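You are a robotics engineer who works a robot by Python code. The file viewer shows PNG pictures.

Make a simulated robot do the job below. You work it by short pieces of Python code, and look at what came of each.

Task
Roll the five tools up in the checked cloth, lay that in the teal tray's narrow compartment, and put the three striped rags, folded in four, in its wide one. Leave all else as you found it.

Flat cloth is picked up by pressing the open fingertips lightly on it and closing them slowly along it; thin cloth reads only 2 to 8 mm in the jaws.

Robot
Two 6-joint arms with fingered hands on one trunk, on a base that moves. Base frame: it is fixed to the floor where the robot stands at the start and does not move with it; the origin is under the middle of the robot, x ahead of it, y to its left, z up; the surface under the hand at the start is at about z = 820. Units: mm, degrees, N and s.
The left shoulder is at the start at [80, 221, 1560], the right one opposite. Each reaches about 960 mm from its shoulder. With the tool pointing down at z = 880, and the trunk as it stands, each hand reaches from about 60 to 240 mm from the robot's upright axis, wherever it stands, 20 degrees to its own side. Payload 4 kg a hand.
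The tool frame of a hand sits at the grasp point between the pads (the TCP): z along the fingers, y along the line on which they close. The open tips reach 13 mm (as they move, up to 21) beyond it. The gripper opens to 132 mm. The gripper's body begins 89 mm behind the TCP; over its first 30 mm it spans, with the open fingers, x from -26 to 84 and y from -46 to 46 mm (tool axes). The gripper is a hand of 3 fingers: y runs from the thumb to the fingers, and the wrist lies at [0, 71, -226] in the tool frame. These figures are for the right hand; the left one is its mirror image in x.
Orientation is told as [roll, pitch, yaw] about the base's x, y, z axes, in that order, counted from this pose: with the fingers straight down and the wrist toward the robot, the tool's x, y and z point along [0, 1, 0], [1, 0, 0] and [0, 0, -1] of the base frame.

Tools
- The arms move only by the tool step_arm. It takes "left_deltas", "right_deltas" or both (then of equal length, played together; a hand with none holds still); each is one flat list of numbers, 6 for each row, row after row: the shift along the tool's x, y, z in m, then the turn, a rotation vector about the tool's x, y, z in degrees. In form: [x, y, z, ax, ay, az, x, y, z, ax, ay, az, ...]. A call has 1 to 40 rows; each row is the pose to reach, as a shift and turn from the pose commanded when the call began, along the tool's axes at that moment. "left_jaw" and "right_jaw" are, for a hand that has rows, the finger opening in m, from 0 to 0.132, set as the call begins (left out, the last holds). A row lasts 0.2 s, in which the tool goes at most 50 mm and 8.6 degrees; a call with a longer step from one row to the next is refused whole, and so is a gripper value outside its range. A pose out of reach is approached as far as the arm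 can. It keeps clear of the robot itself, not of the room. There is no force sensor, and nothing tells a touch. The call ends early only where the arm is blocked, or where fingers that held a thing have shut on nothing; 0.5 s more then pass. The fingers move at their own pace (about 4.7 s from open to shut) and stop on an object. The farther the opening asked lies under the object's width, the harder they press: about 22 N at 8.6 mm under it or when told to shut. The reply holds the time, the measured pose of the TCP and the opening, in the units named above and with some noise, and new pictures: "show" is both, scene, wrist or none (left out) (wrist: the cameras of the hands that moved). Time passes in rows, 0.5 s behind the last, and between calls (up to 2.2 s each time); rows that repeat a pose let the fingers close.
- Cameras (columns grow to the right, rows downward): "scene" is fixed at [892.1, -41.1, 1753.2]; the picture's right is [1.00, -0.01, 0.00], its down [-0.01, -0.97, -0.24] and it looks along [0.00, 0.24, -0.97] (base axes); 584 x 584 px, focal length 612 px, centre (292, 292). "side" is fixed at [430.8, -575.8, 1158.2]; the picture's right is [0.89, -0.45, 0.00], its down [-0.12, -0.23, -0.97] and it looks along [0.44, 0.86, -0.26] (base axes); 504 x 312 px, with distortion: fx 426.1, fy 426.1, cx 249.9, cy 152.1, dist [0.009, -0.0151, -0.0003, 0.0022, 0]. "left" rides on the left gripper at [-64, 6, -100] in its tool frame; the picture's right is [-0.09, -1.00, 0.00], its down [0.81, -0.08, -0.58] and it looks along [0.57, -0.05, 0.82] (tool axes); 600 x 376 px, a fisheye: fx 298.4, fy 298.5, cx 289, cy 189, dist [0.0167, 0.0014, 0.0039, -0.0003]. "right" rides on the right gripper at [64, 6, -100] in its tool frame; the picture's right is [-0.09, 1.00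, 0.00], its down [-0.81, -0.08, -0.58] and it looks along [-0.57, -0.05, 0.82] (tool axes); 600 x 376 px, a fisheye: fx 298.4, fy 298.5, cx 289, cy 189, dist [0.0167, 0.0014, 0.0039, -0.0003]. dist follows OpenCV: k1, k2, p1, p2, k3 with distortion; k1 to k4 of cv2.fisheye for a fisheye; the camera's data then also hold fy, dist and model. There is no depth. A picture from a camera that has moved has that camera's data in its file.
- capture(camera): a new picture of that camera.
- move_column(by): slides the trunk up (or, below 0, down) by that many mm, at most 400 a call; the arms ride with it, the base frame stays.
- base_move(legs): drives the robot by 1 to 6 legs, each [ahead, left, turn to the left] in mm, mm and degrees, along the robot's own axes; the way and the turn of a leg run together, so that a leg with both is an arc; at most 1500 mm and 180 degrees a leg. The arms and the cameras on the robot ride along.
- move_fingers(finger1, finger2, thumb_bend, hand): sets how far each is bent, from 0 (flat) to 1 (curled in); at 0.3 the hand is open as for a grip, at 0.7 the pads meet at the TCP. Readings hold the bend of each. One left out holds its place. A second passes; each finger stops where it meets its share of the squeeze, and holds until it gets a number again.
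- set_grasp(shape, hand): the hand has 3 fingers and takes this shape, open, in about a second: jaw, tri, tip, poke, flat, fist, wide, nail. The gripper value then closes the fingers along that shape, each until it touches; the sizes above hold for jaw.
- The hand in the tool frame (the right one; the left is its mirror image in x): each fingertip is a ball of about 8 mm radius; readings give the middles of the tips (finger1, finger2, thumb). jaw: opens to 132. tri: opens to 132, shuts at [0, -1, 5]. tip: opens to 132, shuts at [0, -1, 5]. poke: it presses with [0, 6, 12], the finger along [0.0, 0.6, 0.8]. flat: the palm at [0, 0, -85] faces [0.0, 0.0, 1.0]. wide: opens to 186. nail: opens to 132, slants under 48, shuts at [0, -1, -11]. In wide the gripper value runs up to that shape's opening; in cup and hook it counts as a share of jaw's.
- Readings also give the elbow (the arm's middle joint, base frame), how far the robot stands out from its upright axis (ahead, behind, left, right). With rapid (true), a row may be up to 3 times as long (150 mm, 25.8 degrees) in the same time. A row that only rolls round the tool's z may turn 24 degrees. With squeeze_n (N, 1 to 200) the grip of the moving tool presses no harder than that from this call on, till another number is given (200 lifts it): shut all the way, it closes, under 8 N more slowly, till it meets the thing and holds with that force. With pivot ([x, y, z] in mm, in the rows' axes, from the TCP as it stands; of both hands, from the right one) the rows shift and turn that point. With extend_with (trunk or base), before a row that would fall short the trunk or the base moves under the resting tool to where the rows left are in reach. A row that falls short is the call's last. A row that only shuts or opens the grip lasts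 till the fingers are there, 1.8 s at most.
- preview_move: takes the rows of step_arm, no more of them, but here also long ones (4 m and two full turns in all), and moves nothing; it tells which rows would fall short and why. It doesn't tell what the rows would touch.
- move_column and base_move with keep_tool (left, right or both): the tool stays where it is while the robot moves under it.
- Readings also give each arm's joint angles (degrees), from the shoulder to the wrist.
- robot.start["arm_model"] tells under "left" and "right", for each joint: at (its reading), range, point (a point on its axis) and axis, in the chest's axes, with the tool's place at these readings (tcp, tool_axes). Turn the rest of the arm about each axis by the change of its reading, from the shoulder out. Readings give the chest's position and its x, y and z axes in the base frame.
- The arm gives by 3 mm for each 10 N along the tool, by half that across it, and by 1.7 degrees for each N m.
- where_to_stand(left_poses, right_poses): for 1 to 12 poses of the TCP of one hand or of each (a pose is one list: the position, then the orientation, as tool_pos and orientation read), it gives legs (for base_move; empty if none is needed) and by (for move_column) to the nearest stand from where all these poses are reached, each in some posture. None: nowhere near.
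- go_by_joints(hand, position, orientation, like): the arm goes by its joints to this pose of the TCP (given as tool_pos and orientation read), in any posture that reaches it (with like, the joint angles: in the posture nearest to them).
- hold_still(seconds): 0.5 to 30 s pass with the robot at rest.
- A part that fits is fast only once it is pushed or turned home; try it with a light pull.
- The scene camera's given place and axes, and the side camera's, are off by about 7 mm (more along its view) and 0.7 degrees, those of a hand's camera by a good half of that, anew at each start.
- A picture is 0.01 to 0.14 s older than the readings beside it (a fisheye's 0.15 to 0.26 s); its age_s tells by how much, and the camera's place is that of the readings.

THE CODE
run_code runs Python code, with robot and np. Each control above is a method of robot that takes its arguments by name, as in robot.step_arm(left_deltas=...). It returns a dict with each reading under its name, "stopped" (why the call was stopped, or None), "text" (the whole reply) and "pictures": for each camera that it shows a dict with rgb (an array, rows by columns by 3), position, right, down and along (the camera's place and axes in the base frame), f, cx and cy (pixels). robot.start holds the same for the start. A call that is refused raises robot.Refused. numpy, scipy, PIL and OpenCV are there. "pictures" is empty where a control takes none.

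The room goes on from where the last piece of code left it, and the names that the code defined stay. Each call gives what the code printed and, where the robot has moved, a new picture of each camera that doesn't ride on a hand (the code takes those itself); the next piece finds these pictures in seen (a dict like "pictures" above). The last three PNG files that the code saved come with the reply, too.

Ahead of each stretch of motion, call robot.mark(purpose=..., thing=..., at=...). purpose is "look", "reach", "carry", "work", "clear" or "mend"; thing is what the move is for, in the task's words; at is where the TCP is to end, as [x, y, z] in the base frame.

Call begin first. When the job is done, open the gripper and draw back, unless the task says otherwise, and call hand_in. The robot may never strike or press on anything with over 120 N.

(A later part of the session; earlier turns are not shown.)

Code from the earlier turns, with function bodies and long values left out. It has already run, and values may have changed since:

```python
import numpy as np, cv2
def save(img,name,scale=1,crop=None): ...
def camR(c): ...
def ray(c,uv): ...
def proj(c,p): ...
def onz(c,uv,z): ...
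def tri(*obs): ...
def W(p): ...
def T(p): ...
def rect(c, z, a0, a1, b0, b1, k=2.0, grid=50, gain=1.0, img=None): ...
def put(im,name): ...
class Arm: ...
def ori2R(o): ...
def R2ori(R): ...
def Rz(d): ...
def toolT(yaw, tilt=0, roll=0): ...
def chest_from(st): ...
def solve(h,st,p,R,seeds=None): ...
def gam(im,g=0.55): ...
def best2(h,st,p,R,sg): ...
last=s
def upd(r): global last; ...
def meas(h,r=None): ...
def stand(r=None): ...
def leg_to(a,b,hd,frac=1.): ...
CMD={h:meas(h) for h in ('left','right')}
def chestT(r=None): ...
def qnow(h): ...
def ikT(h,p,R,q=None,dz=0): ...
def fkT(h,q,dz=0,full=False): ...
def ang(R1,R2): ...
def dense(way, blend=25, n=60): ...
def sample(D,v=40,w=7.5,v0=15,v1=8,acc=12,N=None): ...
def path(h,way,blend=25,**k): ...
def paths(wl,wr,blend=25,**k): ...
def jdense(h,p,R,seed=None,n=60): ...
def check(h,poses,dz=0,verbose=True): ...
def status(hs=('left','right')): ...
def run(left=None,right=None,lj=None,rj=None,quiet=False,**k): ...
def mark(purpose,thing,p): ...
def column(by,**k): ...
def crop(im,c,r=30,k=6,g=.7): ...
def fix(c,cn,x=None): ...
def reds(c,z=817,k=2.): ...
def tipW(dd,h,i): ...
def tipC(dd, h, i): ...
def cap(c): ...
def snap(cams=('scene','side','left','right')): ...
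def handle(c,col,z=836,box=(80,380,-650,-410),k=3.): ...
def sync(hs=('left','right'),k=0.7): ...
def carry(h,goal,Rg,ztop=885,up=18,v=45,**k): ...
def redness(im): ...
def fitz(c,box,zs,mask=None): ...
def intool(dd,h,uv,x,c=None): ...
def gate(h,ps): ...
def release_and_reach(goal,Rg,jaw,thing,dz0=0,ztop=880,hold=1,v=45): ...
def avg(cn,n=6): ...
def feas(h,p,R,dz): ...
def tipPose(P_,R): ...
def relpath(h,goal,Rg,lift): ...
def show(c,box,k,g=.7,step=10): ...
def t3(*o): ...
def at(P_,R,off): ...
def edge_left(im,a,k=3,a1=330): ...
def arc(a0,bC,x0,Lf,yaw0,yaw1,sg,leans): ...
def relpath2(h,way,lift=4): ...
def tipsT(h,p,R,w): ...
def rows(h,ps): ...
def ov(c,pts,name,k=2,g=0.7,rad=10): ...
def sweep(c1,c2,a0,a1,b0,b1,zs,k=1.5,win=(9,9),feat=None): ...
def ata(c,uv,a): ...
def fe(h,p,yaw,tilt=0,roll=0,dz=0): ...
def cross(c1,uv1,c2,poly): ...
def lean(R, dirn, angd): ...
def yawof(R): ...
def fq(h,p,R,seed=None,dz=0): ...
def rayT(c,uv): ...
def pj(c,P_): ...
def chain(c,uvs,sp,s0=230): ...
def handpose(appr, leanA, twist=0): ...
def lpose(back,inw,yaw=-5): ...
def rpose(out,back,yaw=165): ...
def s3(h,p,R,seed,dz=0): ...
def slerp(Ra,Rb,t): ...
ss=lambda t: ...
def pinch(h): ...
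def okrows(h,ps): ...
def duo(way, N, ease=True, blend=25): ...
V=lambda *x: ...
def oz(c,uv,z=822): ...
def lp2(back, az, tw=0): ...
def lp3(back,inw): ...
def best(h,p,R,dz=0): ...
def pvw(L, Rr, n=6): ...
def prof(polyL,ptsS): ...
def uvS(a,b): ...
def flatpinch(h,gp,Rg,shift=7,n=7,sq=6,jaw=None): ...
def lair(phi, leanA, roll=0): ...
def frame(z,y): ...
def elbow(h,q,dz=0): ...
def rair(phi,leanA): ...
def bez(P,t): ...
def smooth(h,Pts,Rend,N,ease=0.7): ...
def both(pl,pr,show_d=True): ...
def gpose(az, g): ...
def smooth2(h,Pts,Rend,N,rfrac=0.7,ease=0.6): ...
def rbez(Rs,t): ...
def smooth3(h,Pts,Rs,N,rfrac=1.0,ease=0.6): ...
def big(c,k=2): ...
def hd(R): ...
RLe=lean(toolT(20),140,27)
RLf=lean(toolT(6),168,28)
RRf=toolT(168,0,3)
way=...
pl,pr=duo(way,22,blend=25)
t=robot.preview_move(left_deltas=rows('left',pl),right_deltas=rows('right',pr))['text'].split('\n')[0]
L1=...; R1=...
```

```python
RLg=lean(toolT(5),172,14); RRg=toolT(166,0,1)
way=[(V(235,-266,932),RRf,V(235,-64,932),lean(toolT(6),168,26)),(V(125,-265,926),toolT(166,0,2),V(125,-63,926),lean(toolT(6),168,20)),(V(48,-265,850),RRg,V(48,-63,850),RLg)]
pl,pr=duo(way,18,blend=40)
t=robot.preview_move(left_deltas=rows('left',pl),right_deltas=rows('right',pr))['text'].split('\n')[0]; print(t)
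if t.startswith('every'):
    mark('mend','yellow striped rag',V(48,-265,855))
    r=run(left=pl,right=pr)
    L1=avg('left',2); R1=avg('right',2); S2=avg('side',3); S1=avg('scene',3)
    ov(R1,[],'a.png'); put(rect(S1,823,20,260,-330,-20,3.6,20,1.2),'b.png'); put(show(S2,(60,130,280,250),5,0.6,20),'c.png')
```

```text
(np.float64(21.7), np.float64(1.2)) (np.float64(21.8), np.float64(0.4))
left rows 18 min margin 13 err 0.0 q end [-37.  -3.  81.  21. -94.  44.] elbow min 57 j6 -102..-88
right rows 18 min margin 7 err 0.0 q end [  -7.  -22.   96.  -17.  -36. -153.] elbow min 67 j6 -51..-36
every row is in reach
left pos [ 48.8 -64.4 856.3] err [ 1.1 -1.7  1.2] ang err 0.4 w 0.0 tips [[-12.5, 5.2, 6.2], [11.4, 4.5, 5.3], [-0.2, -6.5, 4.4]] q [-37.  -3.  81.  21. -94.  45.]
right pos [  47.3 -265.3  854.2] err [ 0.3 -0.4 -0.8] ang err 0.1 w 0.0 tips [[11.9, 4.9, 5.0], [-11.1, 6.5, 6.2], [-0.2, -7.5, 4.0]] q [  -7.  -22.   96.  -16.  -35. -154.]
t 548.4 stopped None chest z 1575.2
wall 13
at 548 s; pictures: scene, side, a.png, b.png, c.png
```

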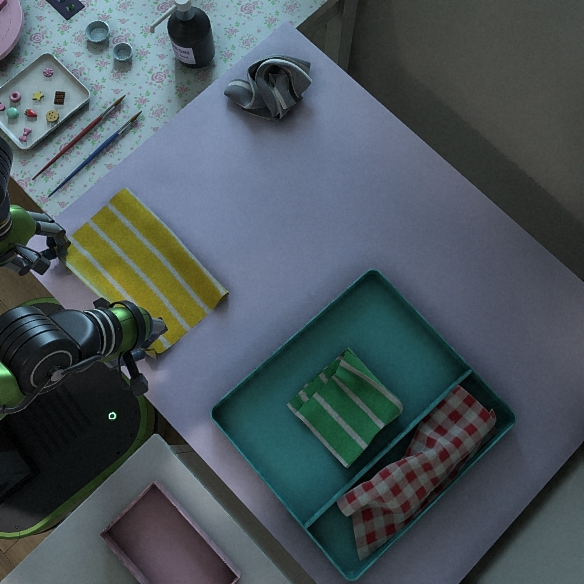

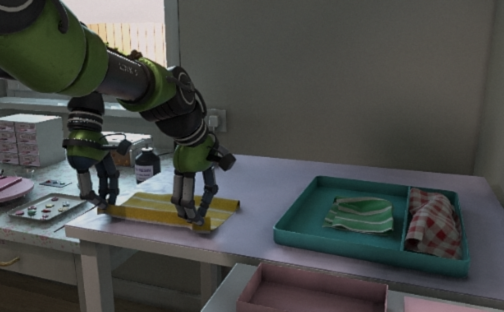

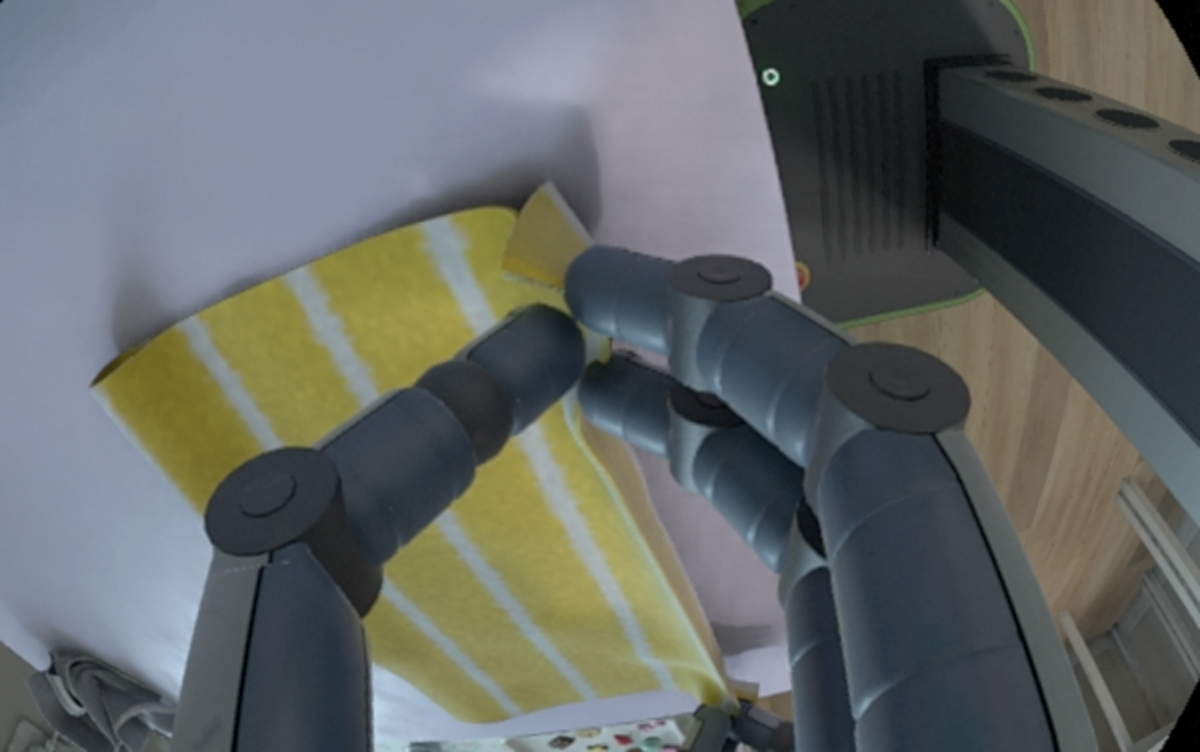

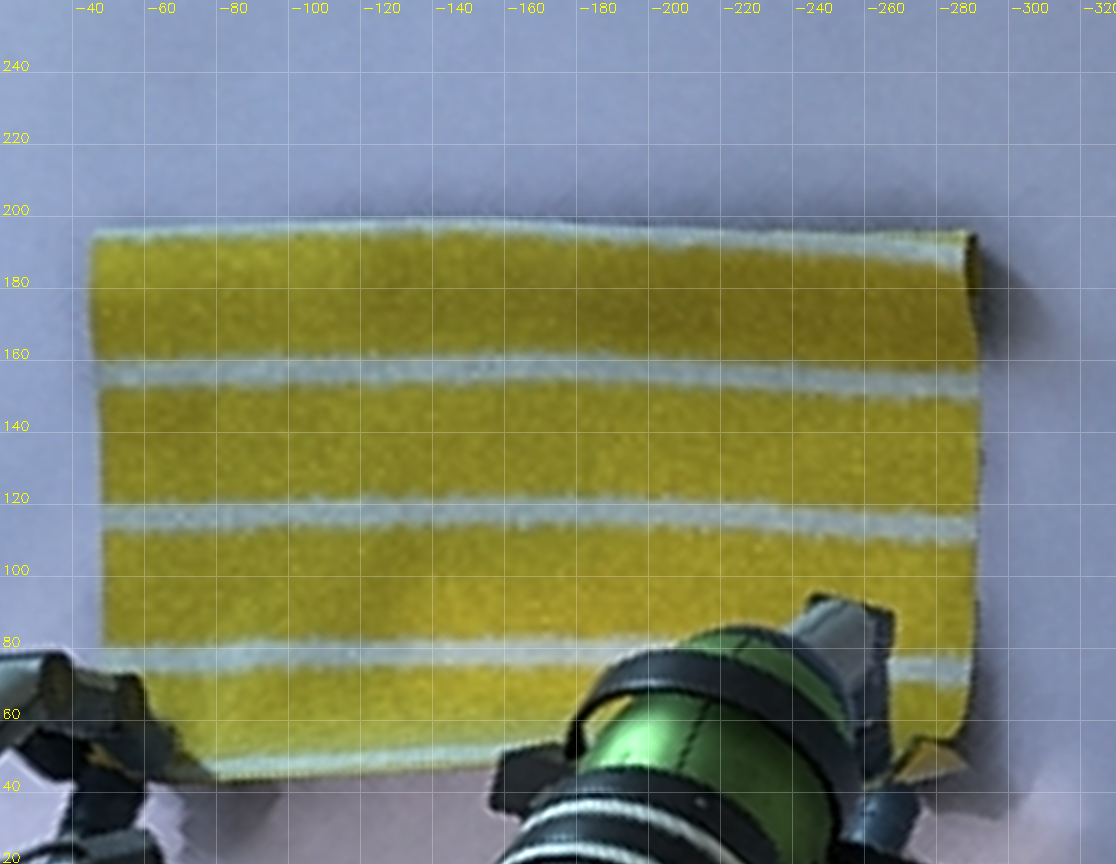

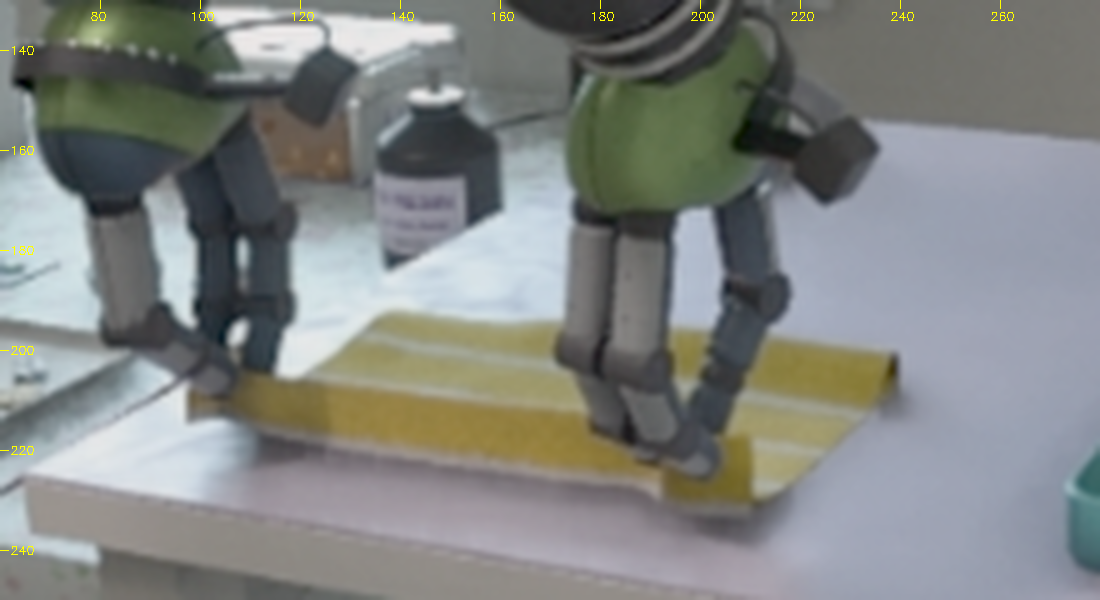

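```python
RgL=toolT(3,-1.5); RgR=toolT(172,-2.3)
gL=V(118.5,-66,832.3); gR=V(116,-268,833.2)
pL,RL0=CMD['left']; pR,RR0=CMD['right']
pl=[(pL+V(0,0,1*i),RL0) for i in range(1,4)]; pr=[(pR+V(0,0,1*i),RR0) for i in range(1,4)]
pl+=sample(dense([pl[-1],(pL+V(8,0,20),slerp(RL0,RgL,0.3)),(gL+V(-8,0,38),RgL),(gL+V(0,0,18),RgL)],14),v=16,v0=5,v1=5,acc=5)
pr+=sample(dense([pr[-1],(pR+V(8,0,20),slerp(RR0,RgR,0.3)),(gR+V(-8,0,38),RgR),(gR+V(0,0,18),RgR)],14),v=16,v0=5,v1=5,acc=5)
pl,pr=both(pl,pr)
mark('reach','yellow striped rag',gR)
r=run(left=pl,right=pr,lj=32,rj=32)
R1=avg('right',3); S2=avg('side',4); L1=avg('left',3)
put(rect(L1,822,10,210,-130,-30,5,20,1.2),'a.png'); put(rect(R1,822,10,210,-310,-200,5,20,1.2),'b.png'); put(show(S2,(60,130,280,250),5,0.6,20),'c.png')
for h in ('left','right'):
    p,Rm=meas(h); print('  now',[(p+Rm@np.array(t_)).round(1) for t_ in last[h+'_fingertips']])
```

```text
11 (np.float64(15.5), np.float64(2.8)) (np.float64(15.3), np.float64(1.5))
left rows 11 min margin 9 err 0.0 q end [ -28.   16.   54.   22. -103.   34.] elbow min 54 j6 -106..-95
right rows 11 min margin 4 err 0.0 q end [  -5.  -11.   86.   -8.  -39. -168.] elbow min 86 j6 -42..-36
[202, 202, 202, 202, 202, 202, 202, 202, 202, 202, 202]
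every row is in reach
left pos [118.9 -67.6 851. ] err [ 0.4 -1.6  0.7] ang err 0.2 w 31.9 tips [[-12.7, 23.4, 5.0], [11.5, 24.3, 5.4], [-0.2, -24.1, 4.4]] q [ -28.   16.   56.   22. -103.   35.]
right pos [ 115.6 -268.8  850.9] err [-0.4 -0.8 -0.3] ang err 0.2 w 32.4 tips [[12.2, 24.3, 4.9], [-11.5, 24.3, 4.7], [0.1, -25.3, 4.5]] q [  -5.  -11.   87.   -8.  -38. -168.]
t 551.0 stopped None chest z 1575.2
wall 4
  now [array([143. , -79. , 846.6]), array([142.6, -54.8, 846.2]), array([ 94.9, -69.2, 846. ])]
  now [array([  89.7, -277.6,  846.9]), array([  93. , -254.1,  847.1]), array([ 140.5, -272.3,  845.4])]
at 551 s; pictures: scene, side, a.png, b.png, c.png
```

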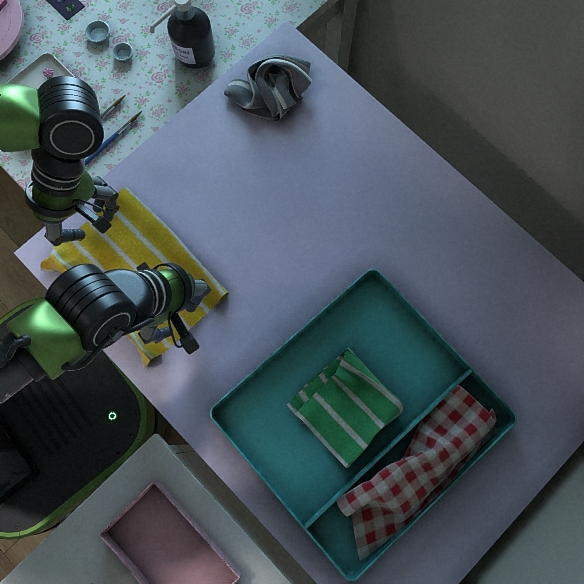

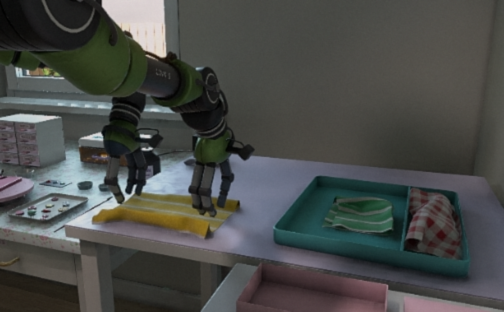

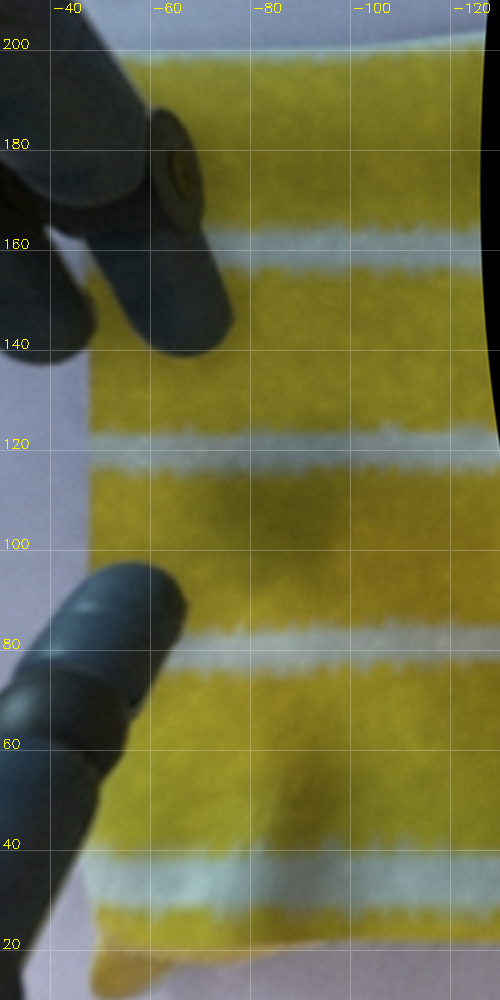

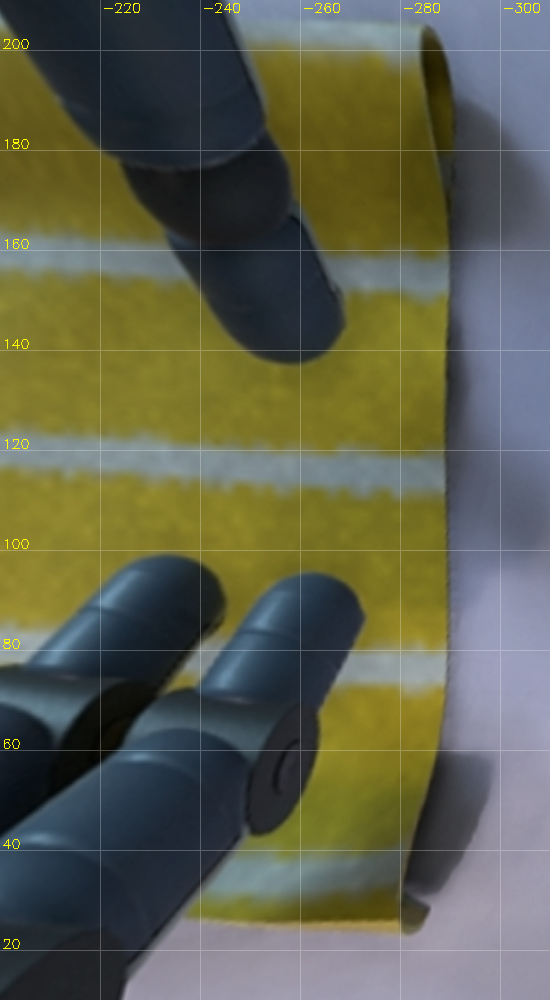

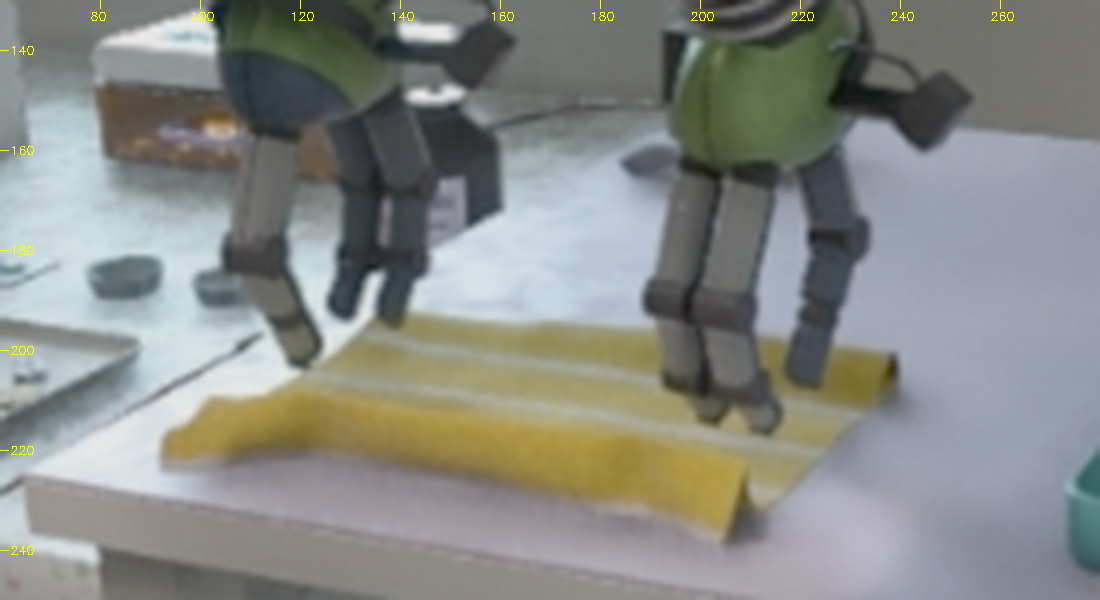

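```python
gL=V(123,-65,832.3); gR=V(120.3,-268,833.3)
pl=path('left',[(gL+V(0,0,8),RgL),(gL,RgL)],blend=4,v=8,w=5,v0=6,v1=2.5,acc=5); pr=path('right',[(gR+V(0,0,8),RgR),(gR,RgR)],blend=4,v=8,w=5,v0=6,v1=2.5,acc=5)
pl,pr=both(pl,pr)
run(left=pl,right=pr)
r=run(left=[(gL,RgL)]*8,right=[(gR,RgR)]*8,lj=0,rj=0,squeeze_n=6)
R1=avg('right',3); S2=avg('side',4); L1=avg('left',3)
ov(L1,[],'a.png'); ov(R1,[],'b.png'); put(show(S2,(60,130,280,250),5,0.6,20),'c.png')
```

```text
4 (np.float64(6.2), np.float64(0.0)) (np.float64(6.2), np.float64(0.0))
left rows 4 min margin 13 err 0.0 q end [-27.  19.  47.  21. -98.  32.] elbow min 47 j6 -102..-98
right rows 4 min margin 5 err 0.0 q end [  -5.   -9.   82.   -9.  -36. -167.] elbow min 82 j6 -38..-36
[202, 203, 203, 203]
every row is in reach
left pos [123.5 -66.5 835.6] err [ 0.5 -1.5  3.3] ang err 0.2 w 32.2 tips [[-12.7, 23.4, 5.0], [11.5, 24.3, 5.4], [-0.2, -24.1, 4.4]] q [-28.  18.  49.  22. -99.  33.]
right pos [ 121.8 -268.4  835.4] err [ 1.5 -0.4  2.1] ang err 0.6 w 32.2 tips [[12.2, 24.3, 4.9], [-11.5, 24.3, 4.7], [-0.8, -23.9, 3.2]] q [  -5.  -10.   83.   -8.  -35. -167.]
t 552.4 stopped None chest z 1575.4
wall 4
left pos [124.5 -67.1 835.3] err [ 1.5 -2.1  3. ] ang err 0.2 w 0.0 tips [[-11.9, 1.4, 5.5], [12.7, 1.8, 4.8], [-0.9, -8.3, 2.8]] q [-28.  18.  49.  22. -99.  33.]
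right pos [ 121.3 -268.3  835.1] err [ 1.  -0.3  1.8] ang err 0.3 w 0.0 tips [[12.2, 2.7, 4.9], [-12.0, 0.4, 5.2], [0.9, -5.2, 4.4]] q [  -5.  -10.   83.   -8.  -36. -167.]
t 556.2 stopped None chest z 1575.2
wall 14
at 556 s; pictures: scene, side, a.png, b.png, c.png
```

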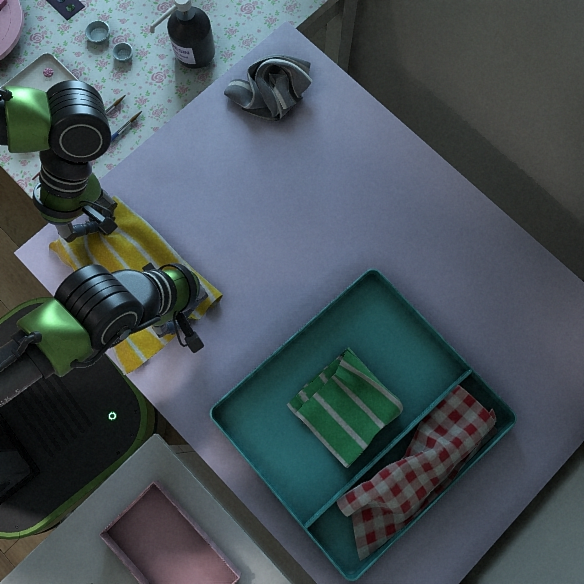

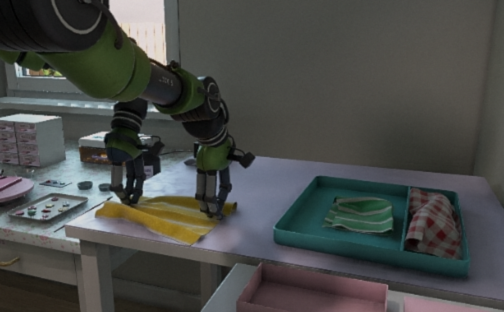

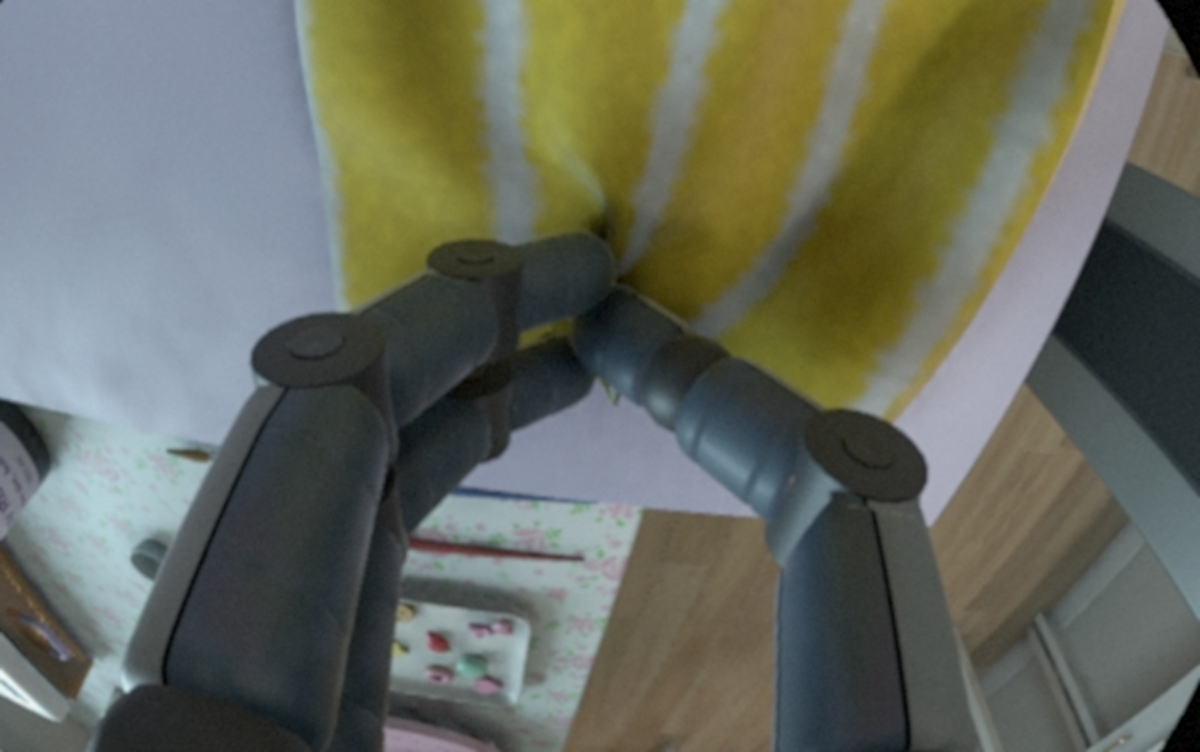

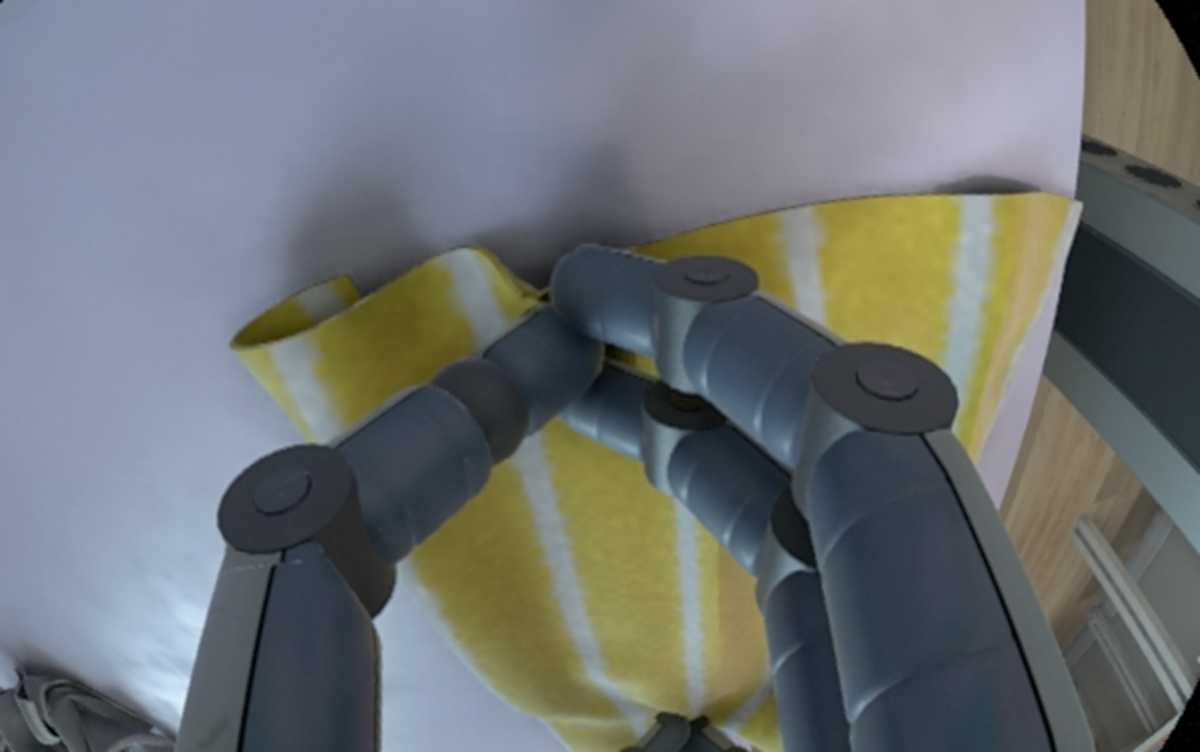

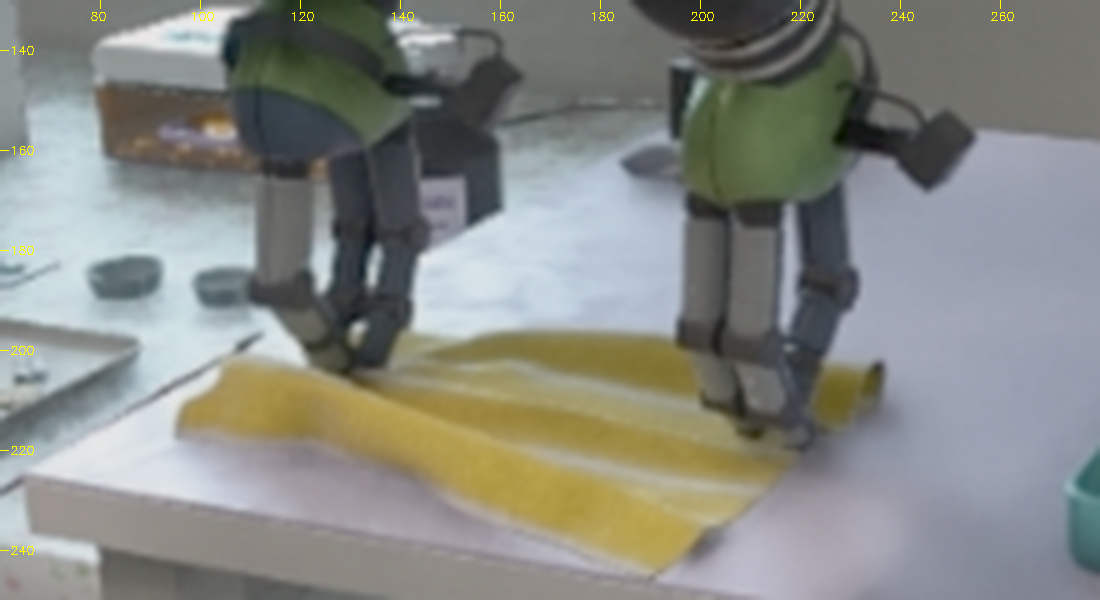

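```python
put(rect(R1,822,-10,210,-310,-100,4.5,20,1.2),'a.png'); put(rect(L1,822,-10,210,-130,-30,4.5,20,1.2),'b.png')
S1=avg('scene',4); put(rect(S1,823,-10,230,-330,-20,3.6,20,1.2),'c.png')
for h in ('left','right'):
    p,Rm=meas(h); print('  now',[(p+Rm@np.array(t_)).round(1) for t_ in last[h+'_fingertips']])
```

```text
now [array([126.7, -78.9, 829.8]), array([125.7, -54.3, 830.5]), array([116.3, -68.4, 832.3])]
  now [array([ 116.7, -279.9,  830.3]), array([ 122.3, -256.3,  829.9]), array([ 126.1, -269.8,  830.5])]
at 556 s; pictures: a.png, b.png, c.png
```

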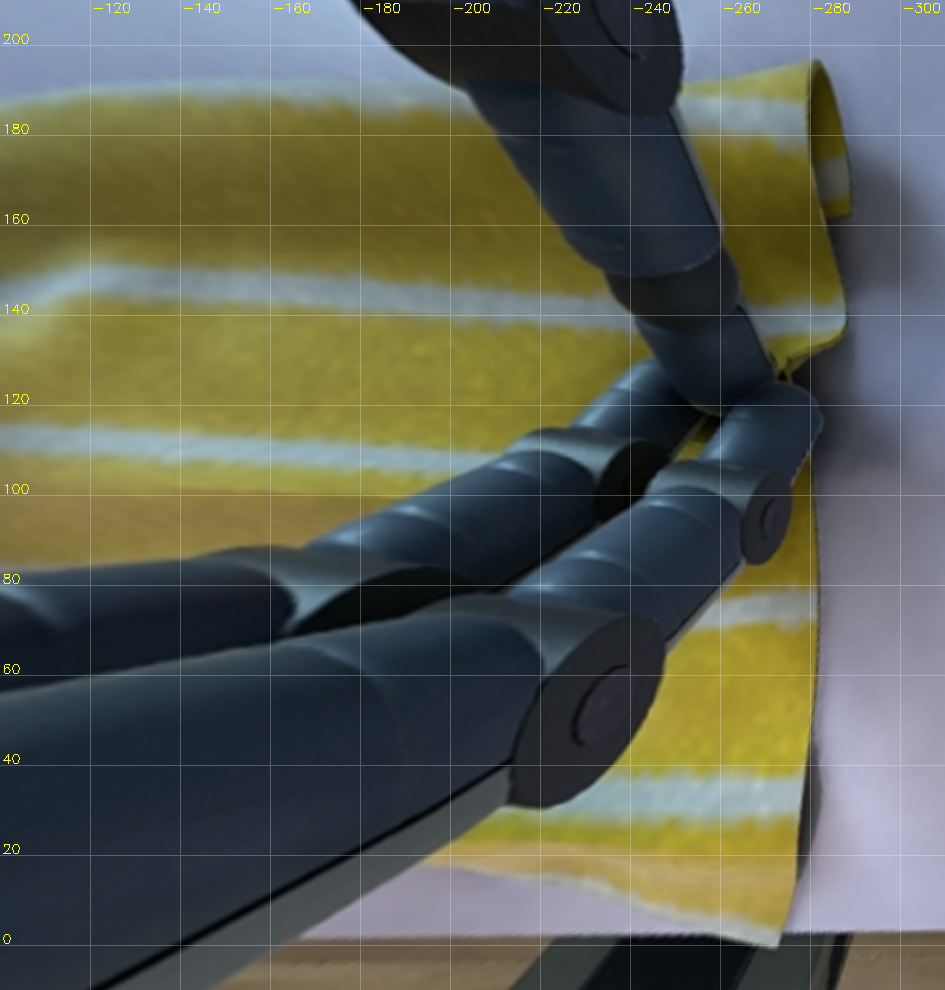

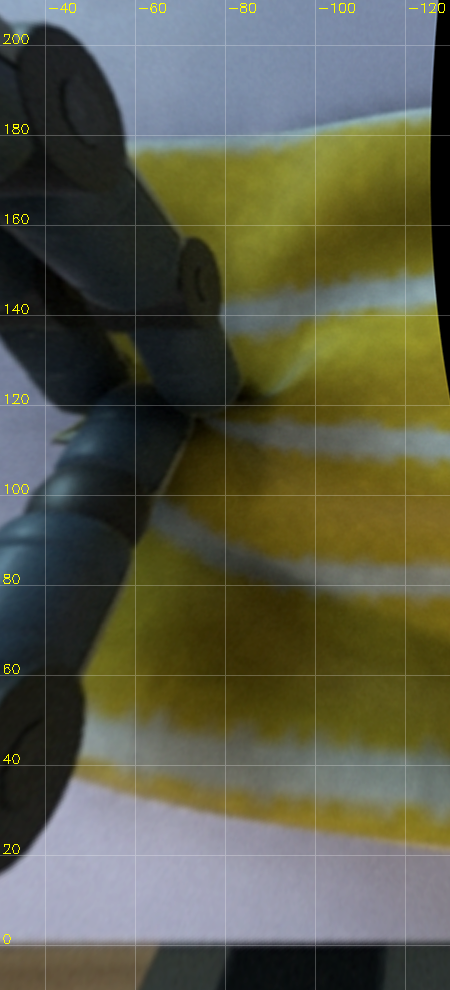

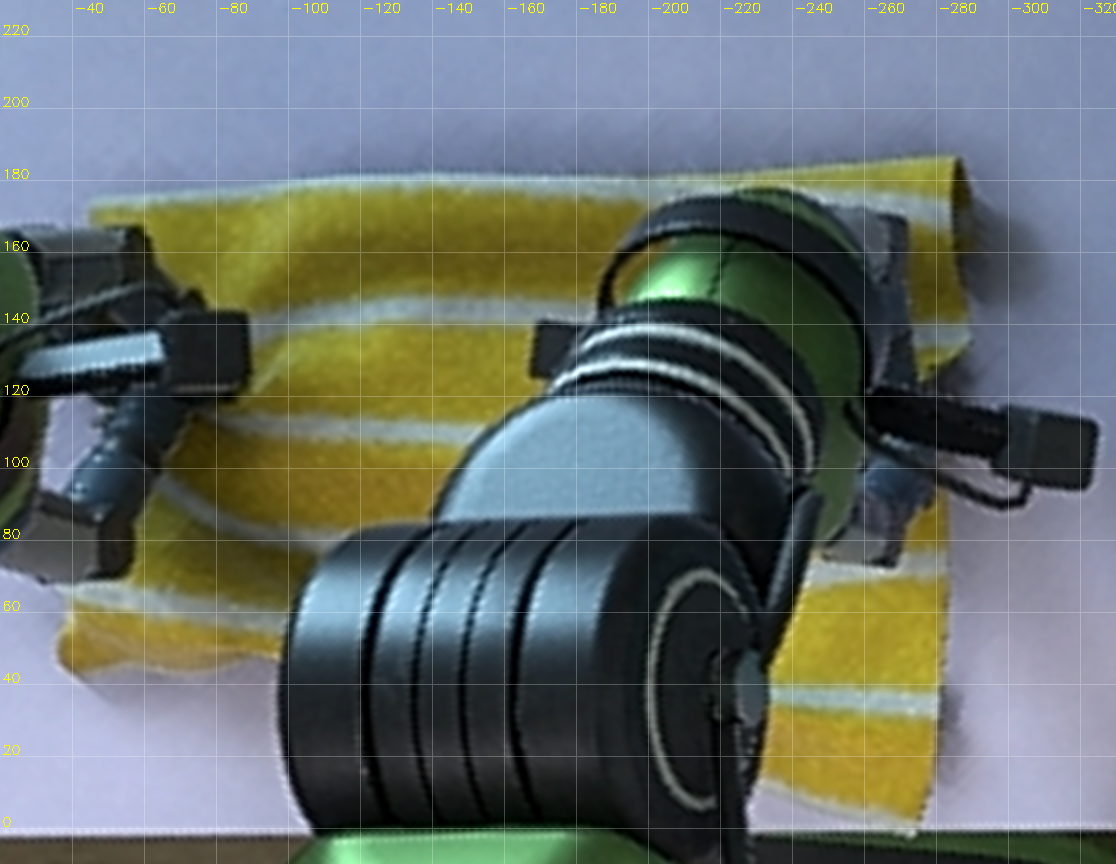

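```python
RgR=toolT(172,0)
pR,RR0=CMD['right']; gR=V(112,-264,833.0)
pr=[(pR+V(0,0,6),RR0),(pR+V(-2,1,11),slerp(RR0,RgR,0.4)),(gR+V(2,-1,15),slerp(RR0,RgR,0.8)),(gR+V(0,0,15),RgR)]
gate('right',pr)
mark('mend','yellow striped rag',gR)
r=run(right=pr,rj=36)
R1=avg('right',3); S2=avg('side',4)
put(rect(R1,822,-10,210,-310,-100,4.5,20,1.2),'a.png'); ov(R1,[p-V(0,0,7) for p in tipsT('right',gR,RgR,36)],'b.png'); put(show(S2,(60,130,280,250),5,0.6,20),'c.png')
p,Rm=meas('right'); print('  now',[(p+Rm@np.array(t_)).round(1) for t_ in last['right_fingertips']])
```

```text
right rows 4 min margin 5 err 0.0 q end [  -6.  -12.   87.  -10.  -35. -165.] elbow min 83 j6 -37..-35
right pos [ 112.7 -264.8  847.5] err [ 0.7 -0.8 -0.5] ang err 0.1 w 34.6 tips [[11.4, 26.5, 5.3], [-11.8, 26.8, 5.1], [-0.4, -27.6, 4.1]] q [  -6.  -13.   87.  -10.  -35. -166.]
t 557.4 stopped None chest z 1575.2
wall 3
  now [array([  84.9, -272.4,  842.2]), array([  87.8, -249.4,  842.4]), array([ 140.1, -268.2,  843.4])]
at 557 s; pictures: scene, side, a.png, b.png, c.png
```

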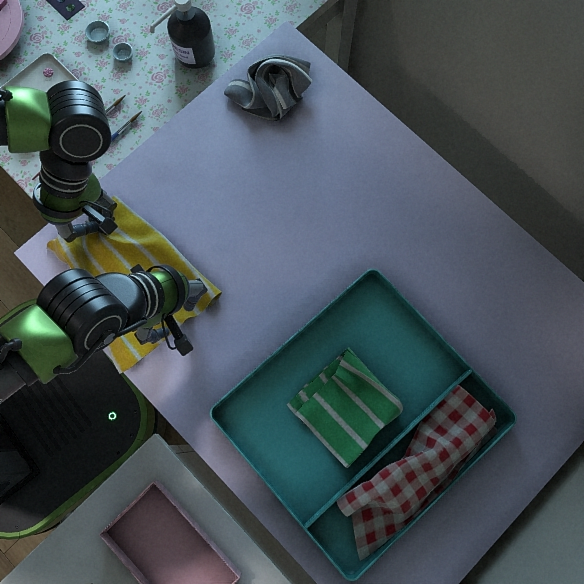

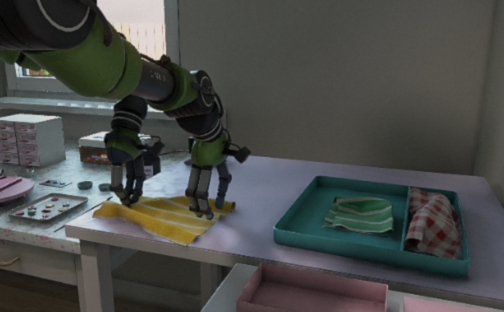

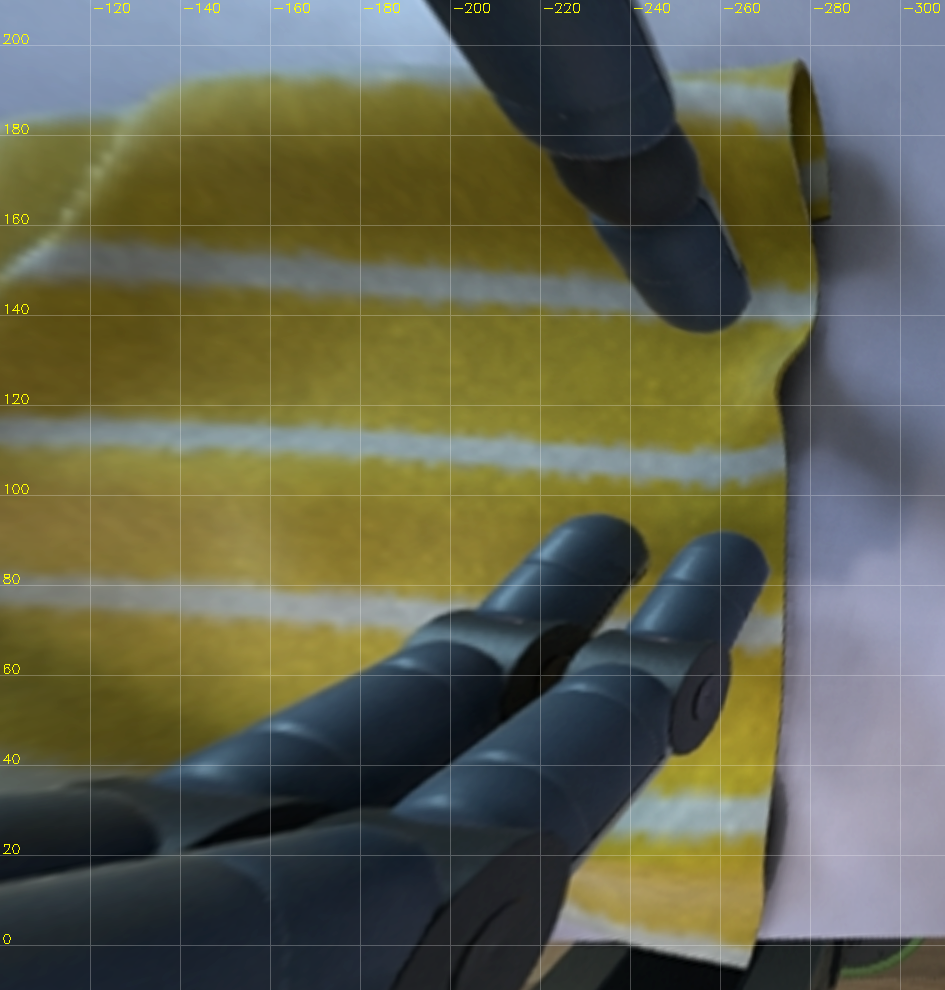

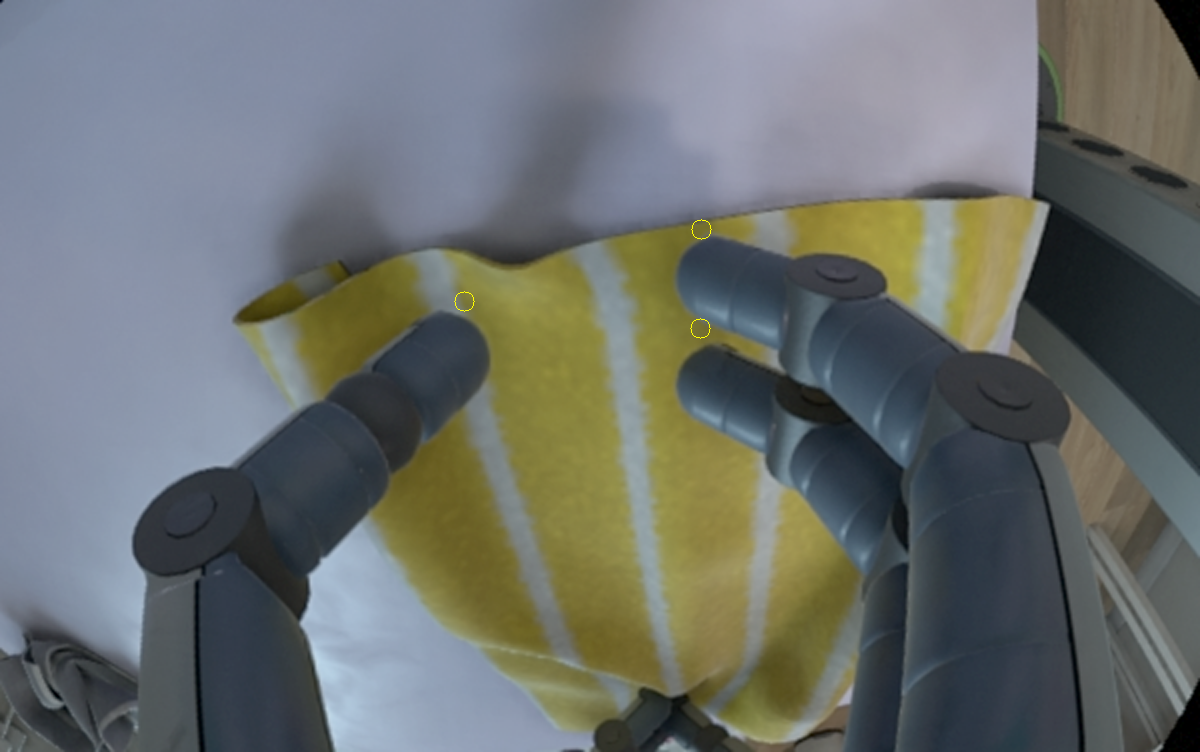

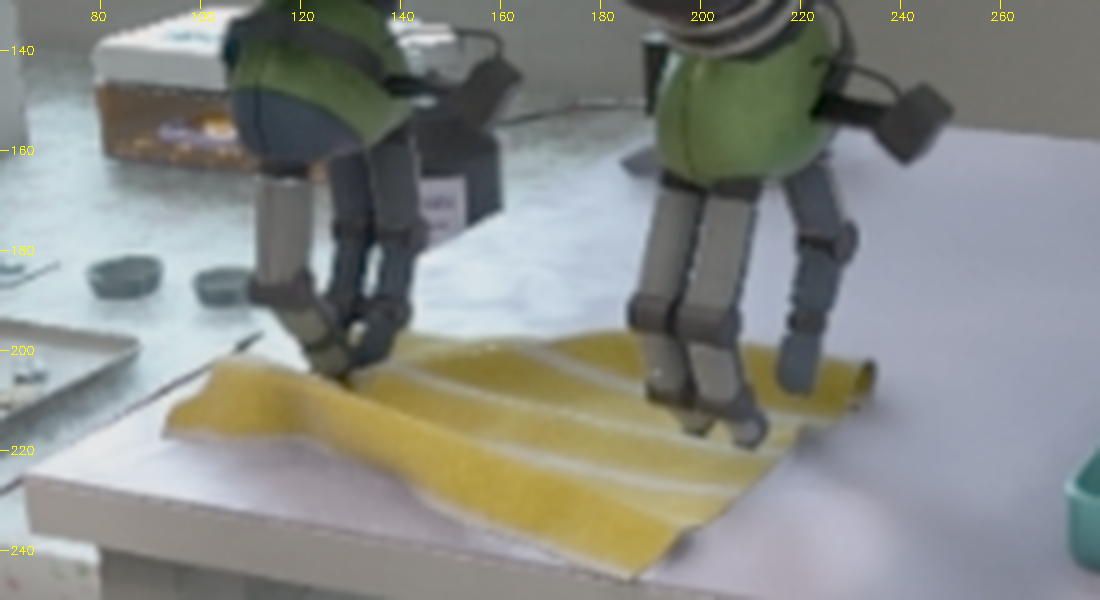

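```python
gR=V(109,-257.5,833.0)
pr=path('right',[(gR+V(0,0,7),RgR),(gR,RgR)],blend=4,v=8,w=5,v0=6,v1=2.5,acc=5); gate('right',pr)
run(right=pr)
p,Rm=meas('right'); print('  now',[(p+Rm@np.array(t_)).round(1) for t_ in last['right_fingertips']])
r=run(right=[(gR,RgR)]*8,rj=0,squeeze_n=6)
R1=avg('right',3); S2=avg('side',4); L1=avg('left',3)
ov(L1,[],'a.png'); ov(R1,[],'b.png'); put(show(S2,(60,130,280,250),5,0.6,20),'c.png')
```

```text
right rows 3 min margin 9 err 0.0 q end [  -7.  -12.   84.  -12.  -33. -161.] elbow min 84 j6 -35..-33
right pos [ 109.3 -257.7  834.9] err [ 0.3 -0.2  1.9] ang err 0.2 w 35.1 tips [[12.3, 24.7, 5.0], [-11.6, 25.0, 4.9], [-0.4, -27.6, 4.1]] q [  -7.  -12.   85.  -12.  -34. -162.]
t 558.6 stopped None chest z 1575.3
wall 3
  now [array([  83.2, -266.5,  830. ]), array([  86.1, -242.8,  830.1]), array([ 136.7, -261.1,  830.7])]
right pos [ 110.  -257.4  835.6] err [1.  0.1 2.6] ang err 0.2 w 0.0 tips [[12.2, 10.1, 6.3], [-12.4, 4.3, 5.0], [0.8, -6.6, 4.4]] q [  -7.  -12.   85.  -12.  -33. -162.]
t 562.2 stopped None chest z 1575.2
wall 19
at 562 s; pictures: scene, side, a.png, b.png, c.png
```

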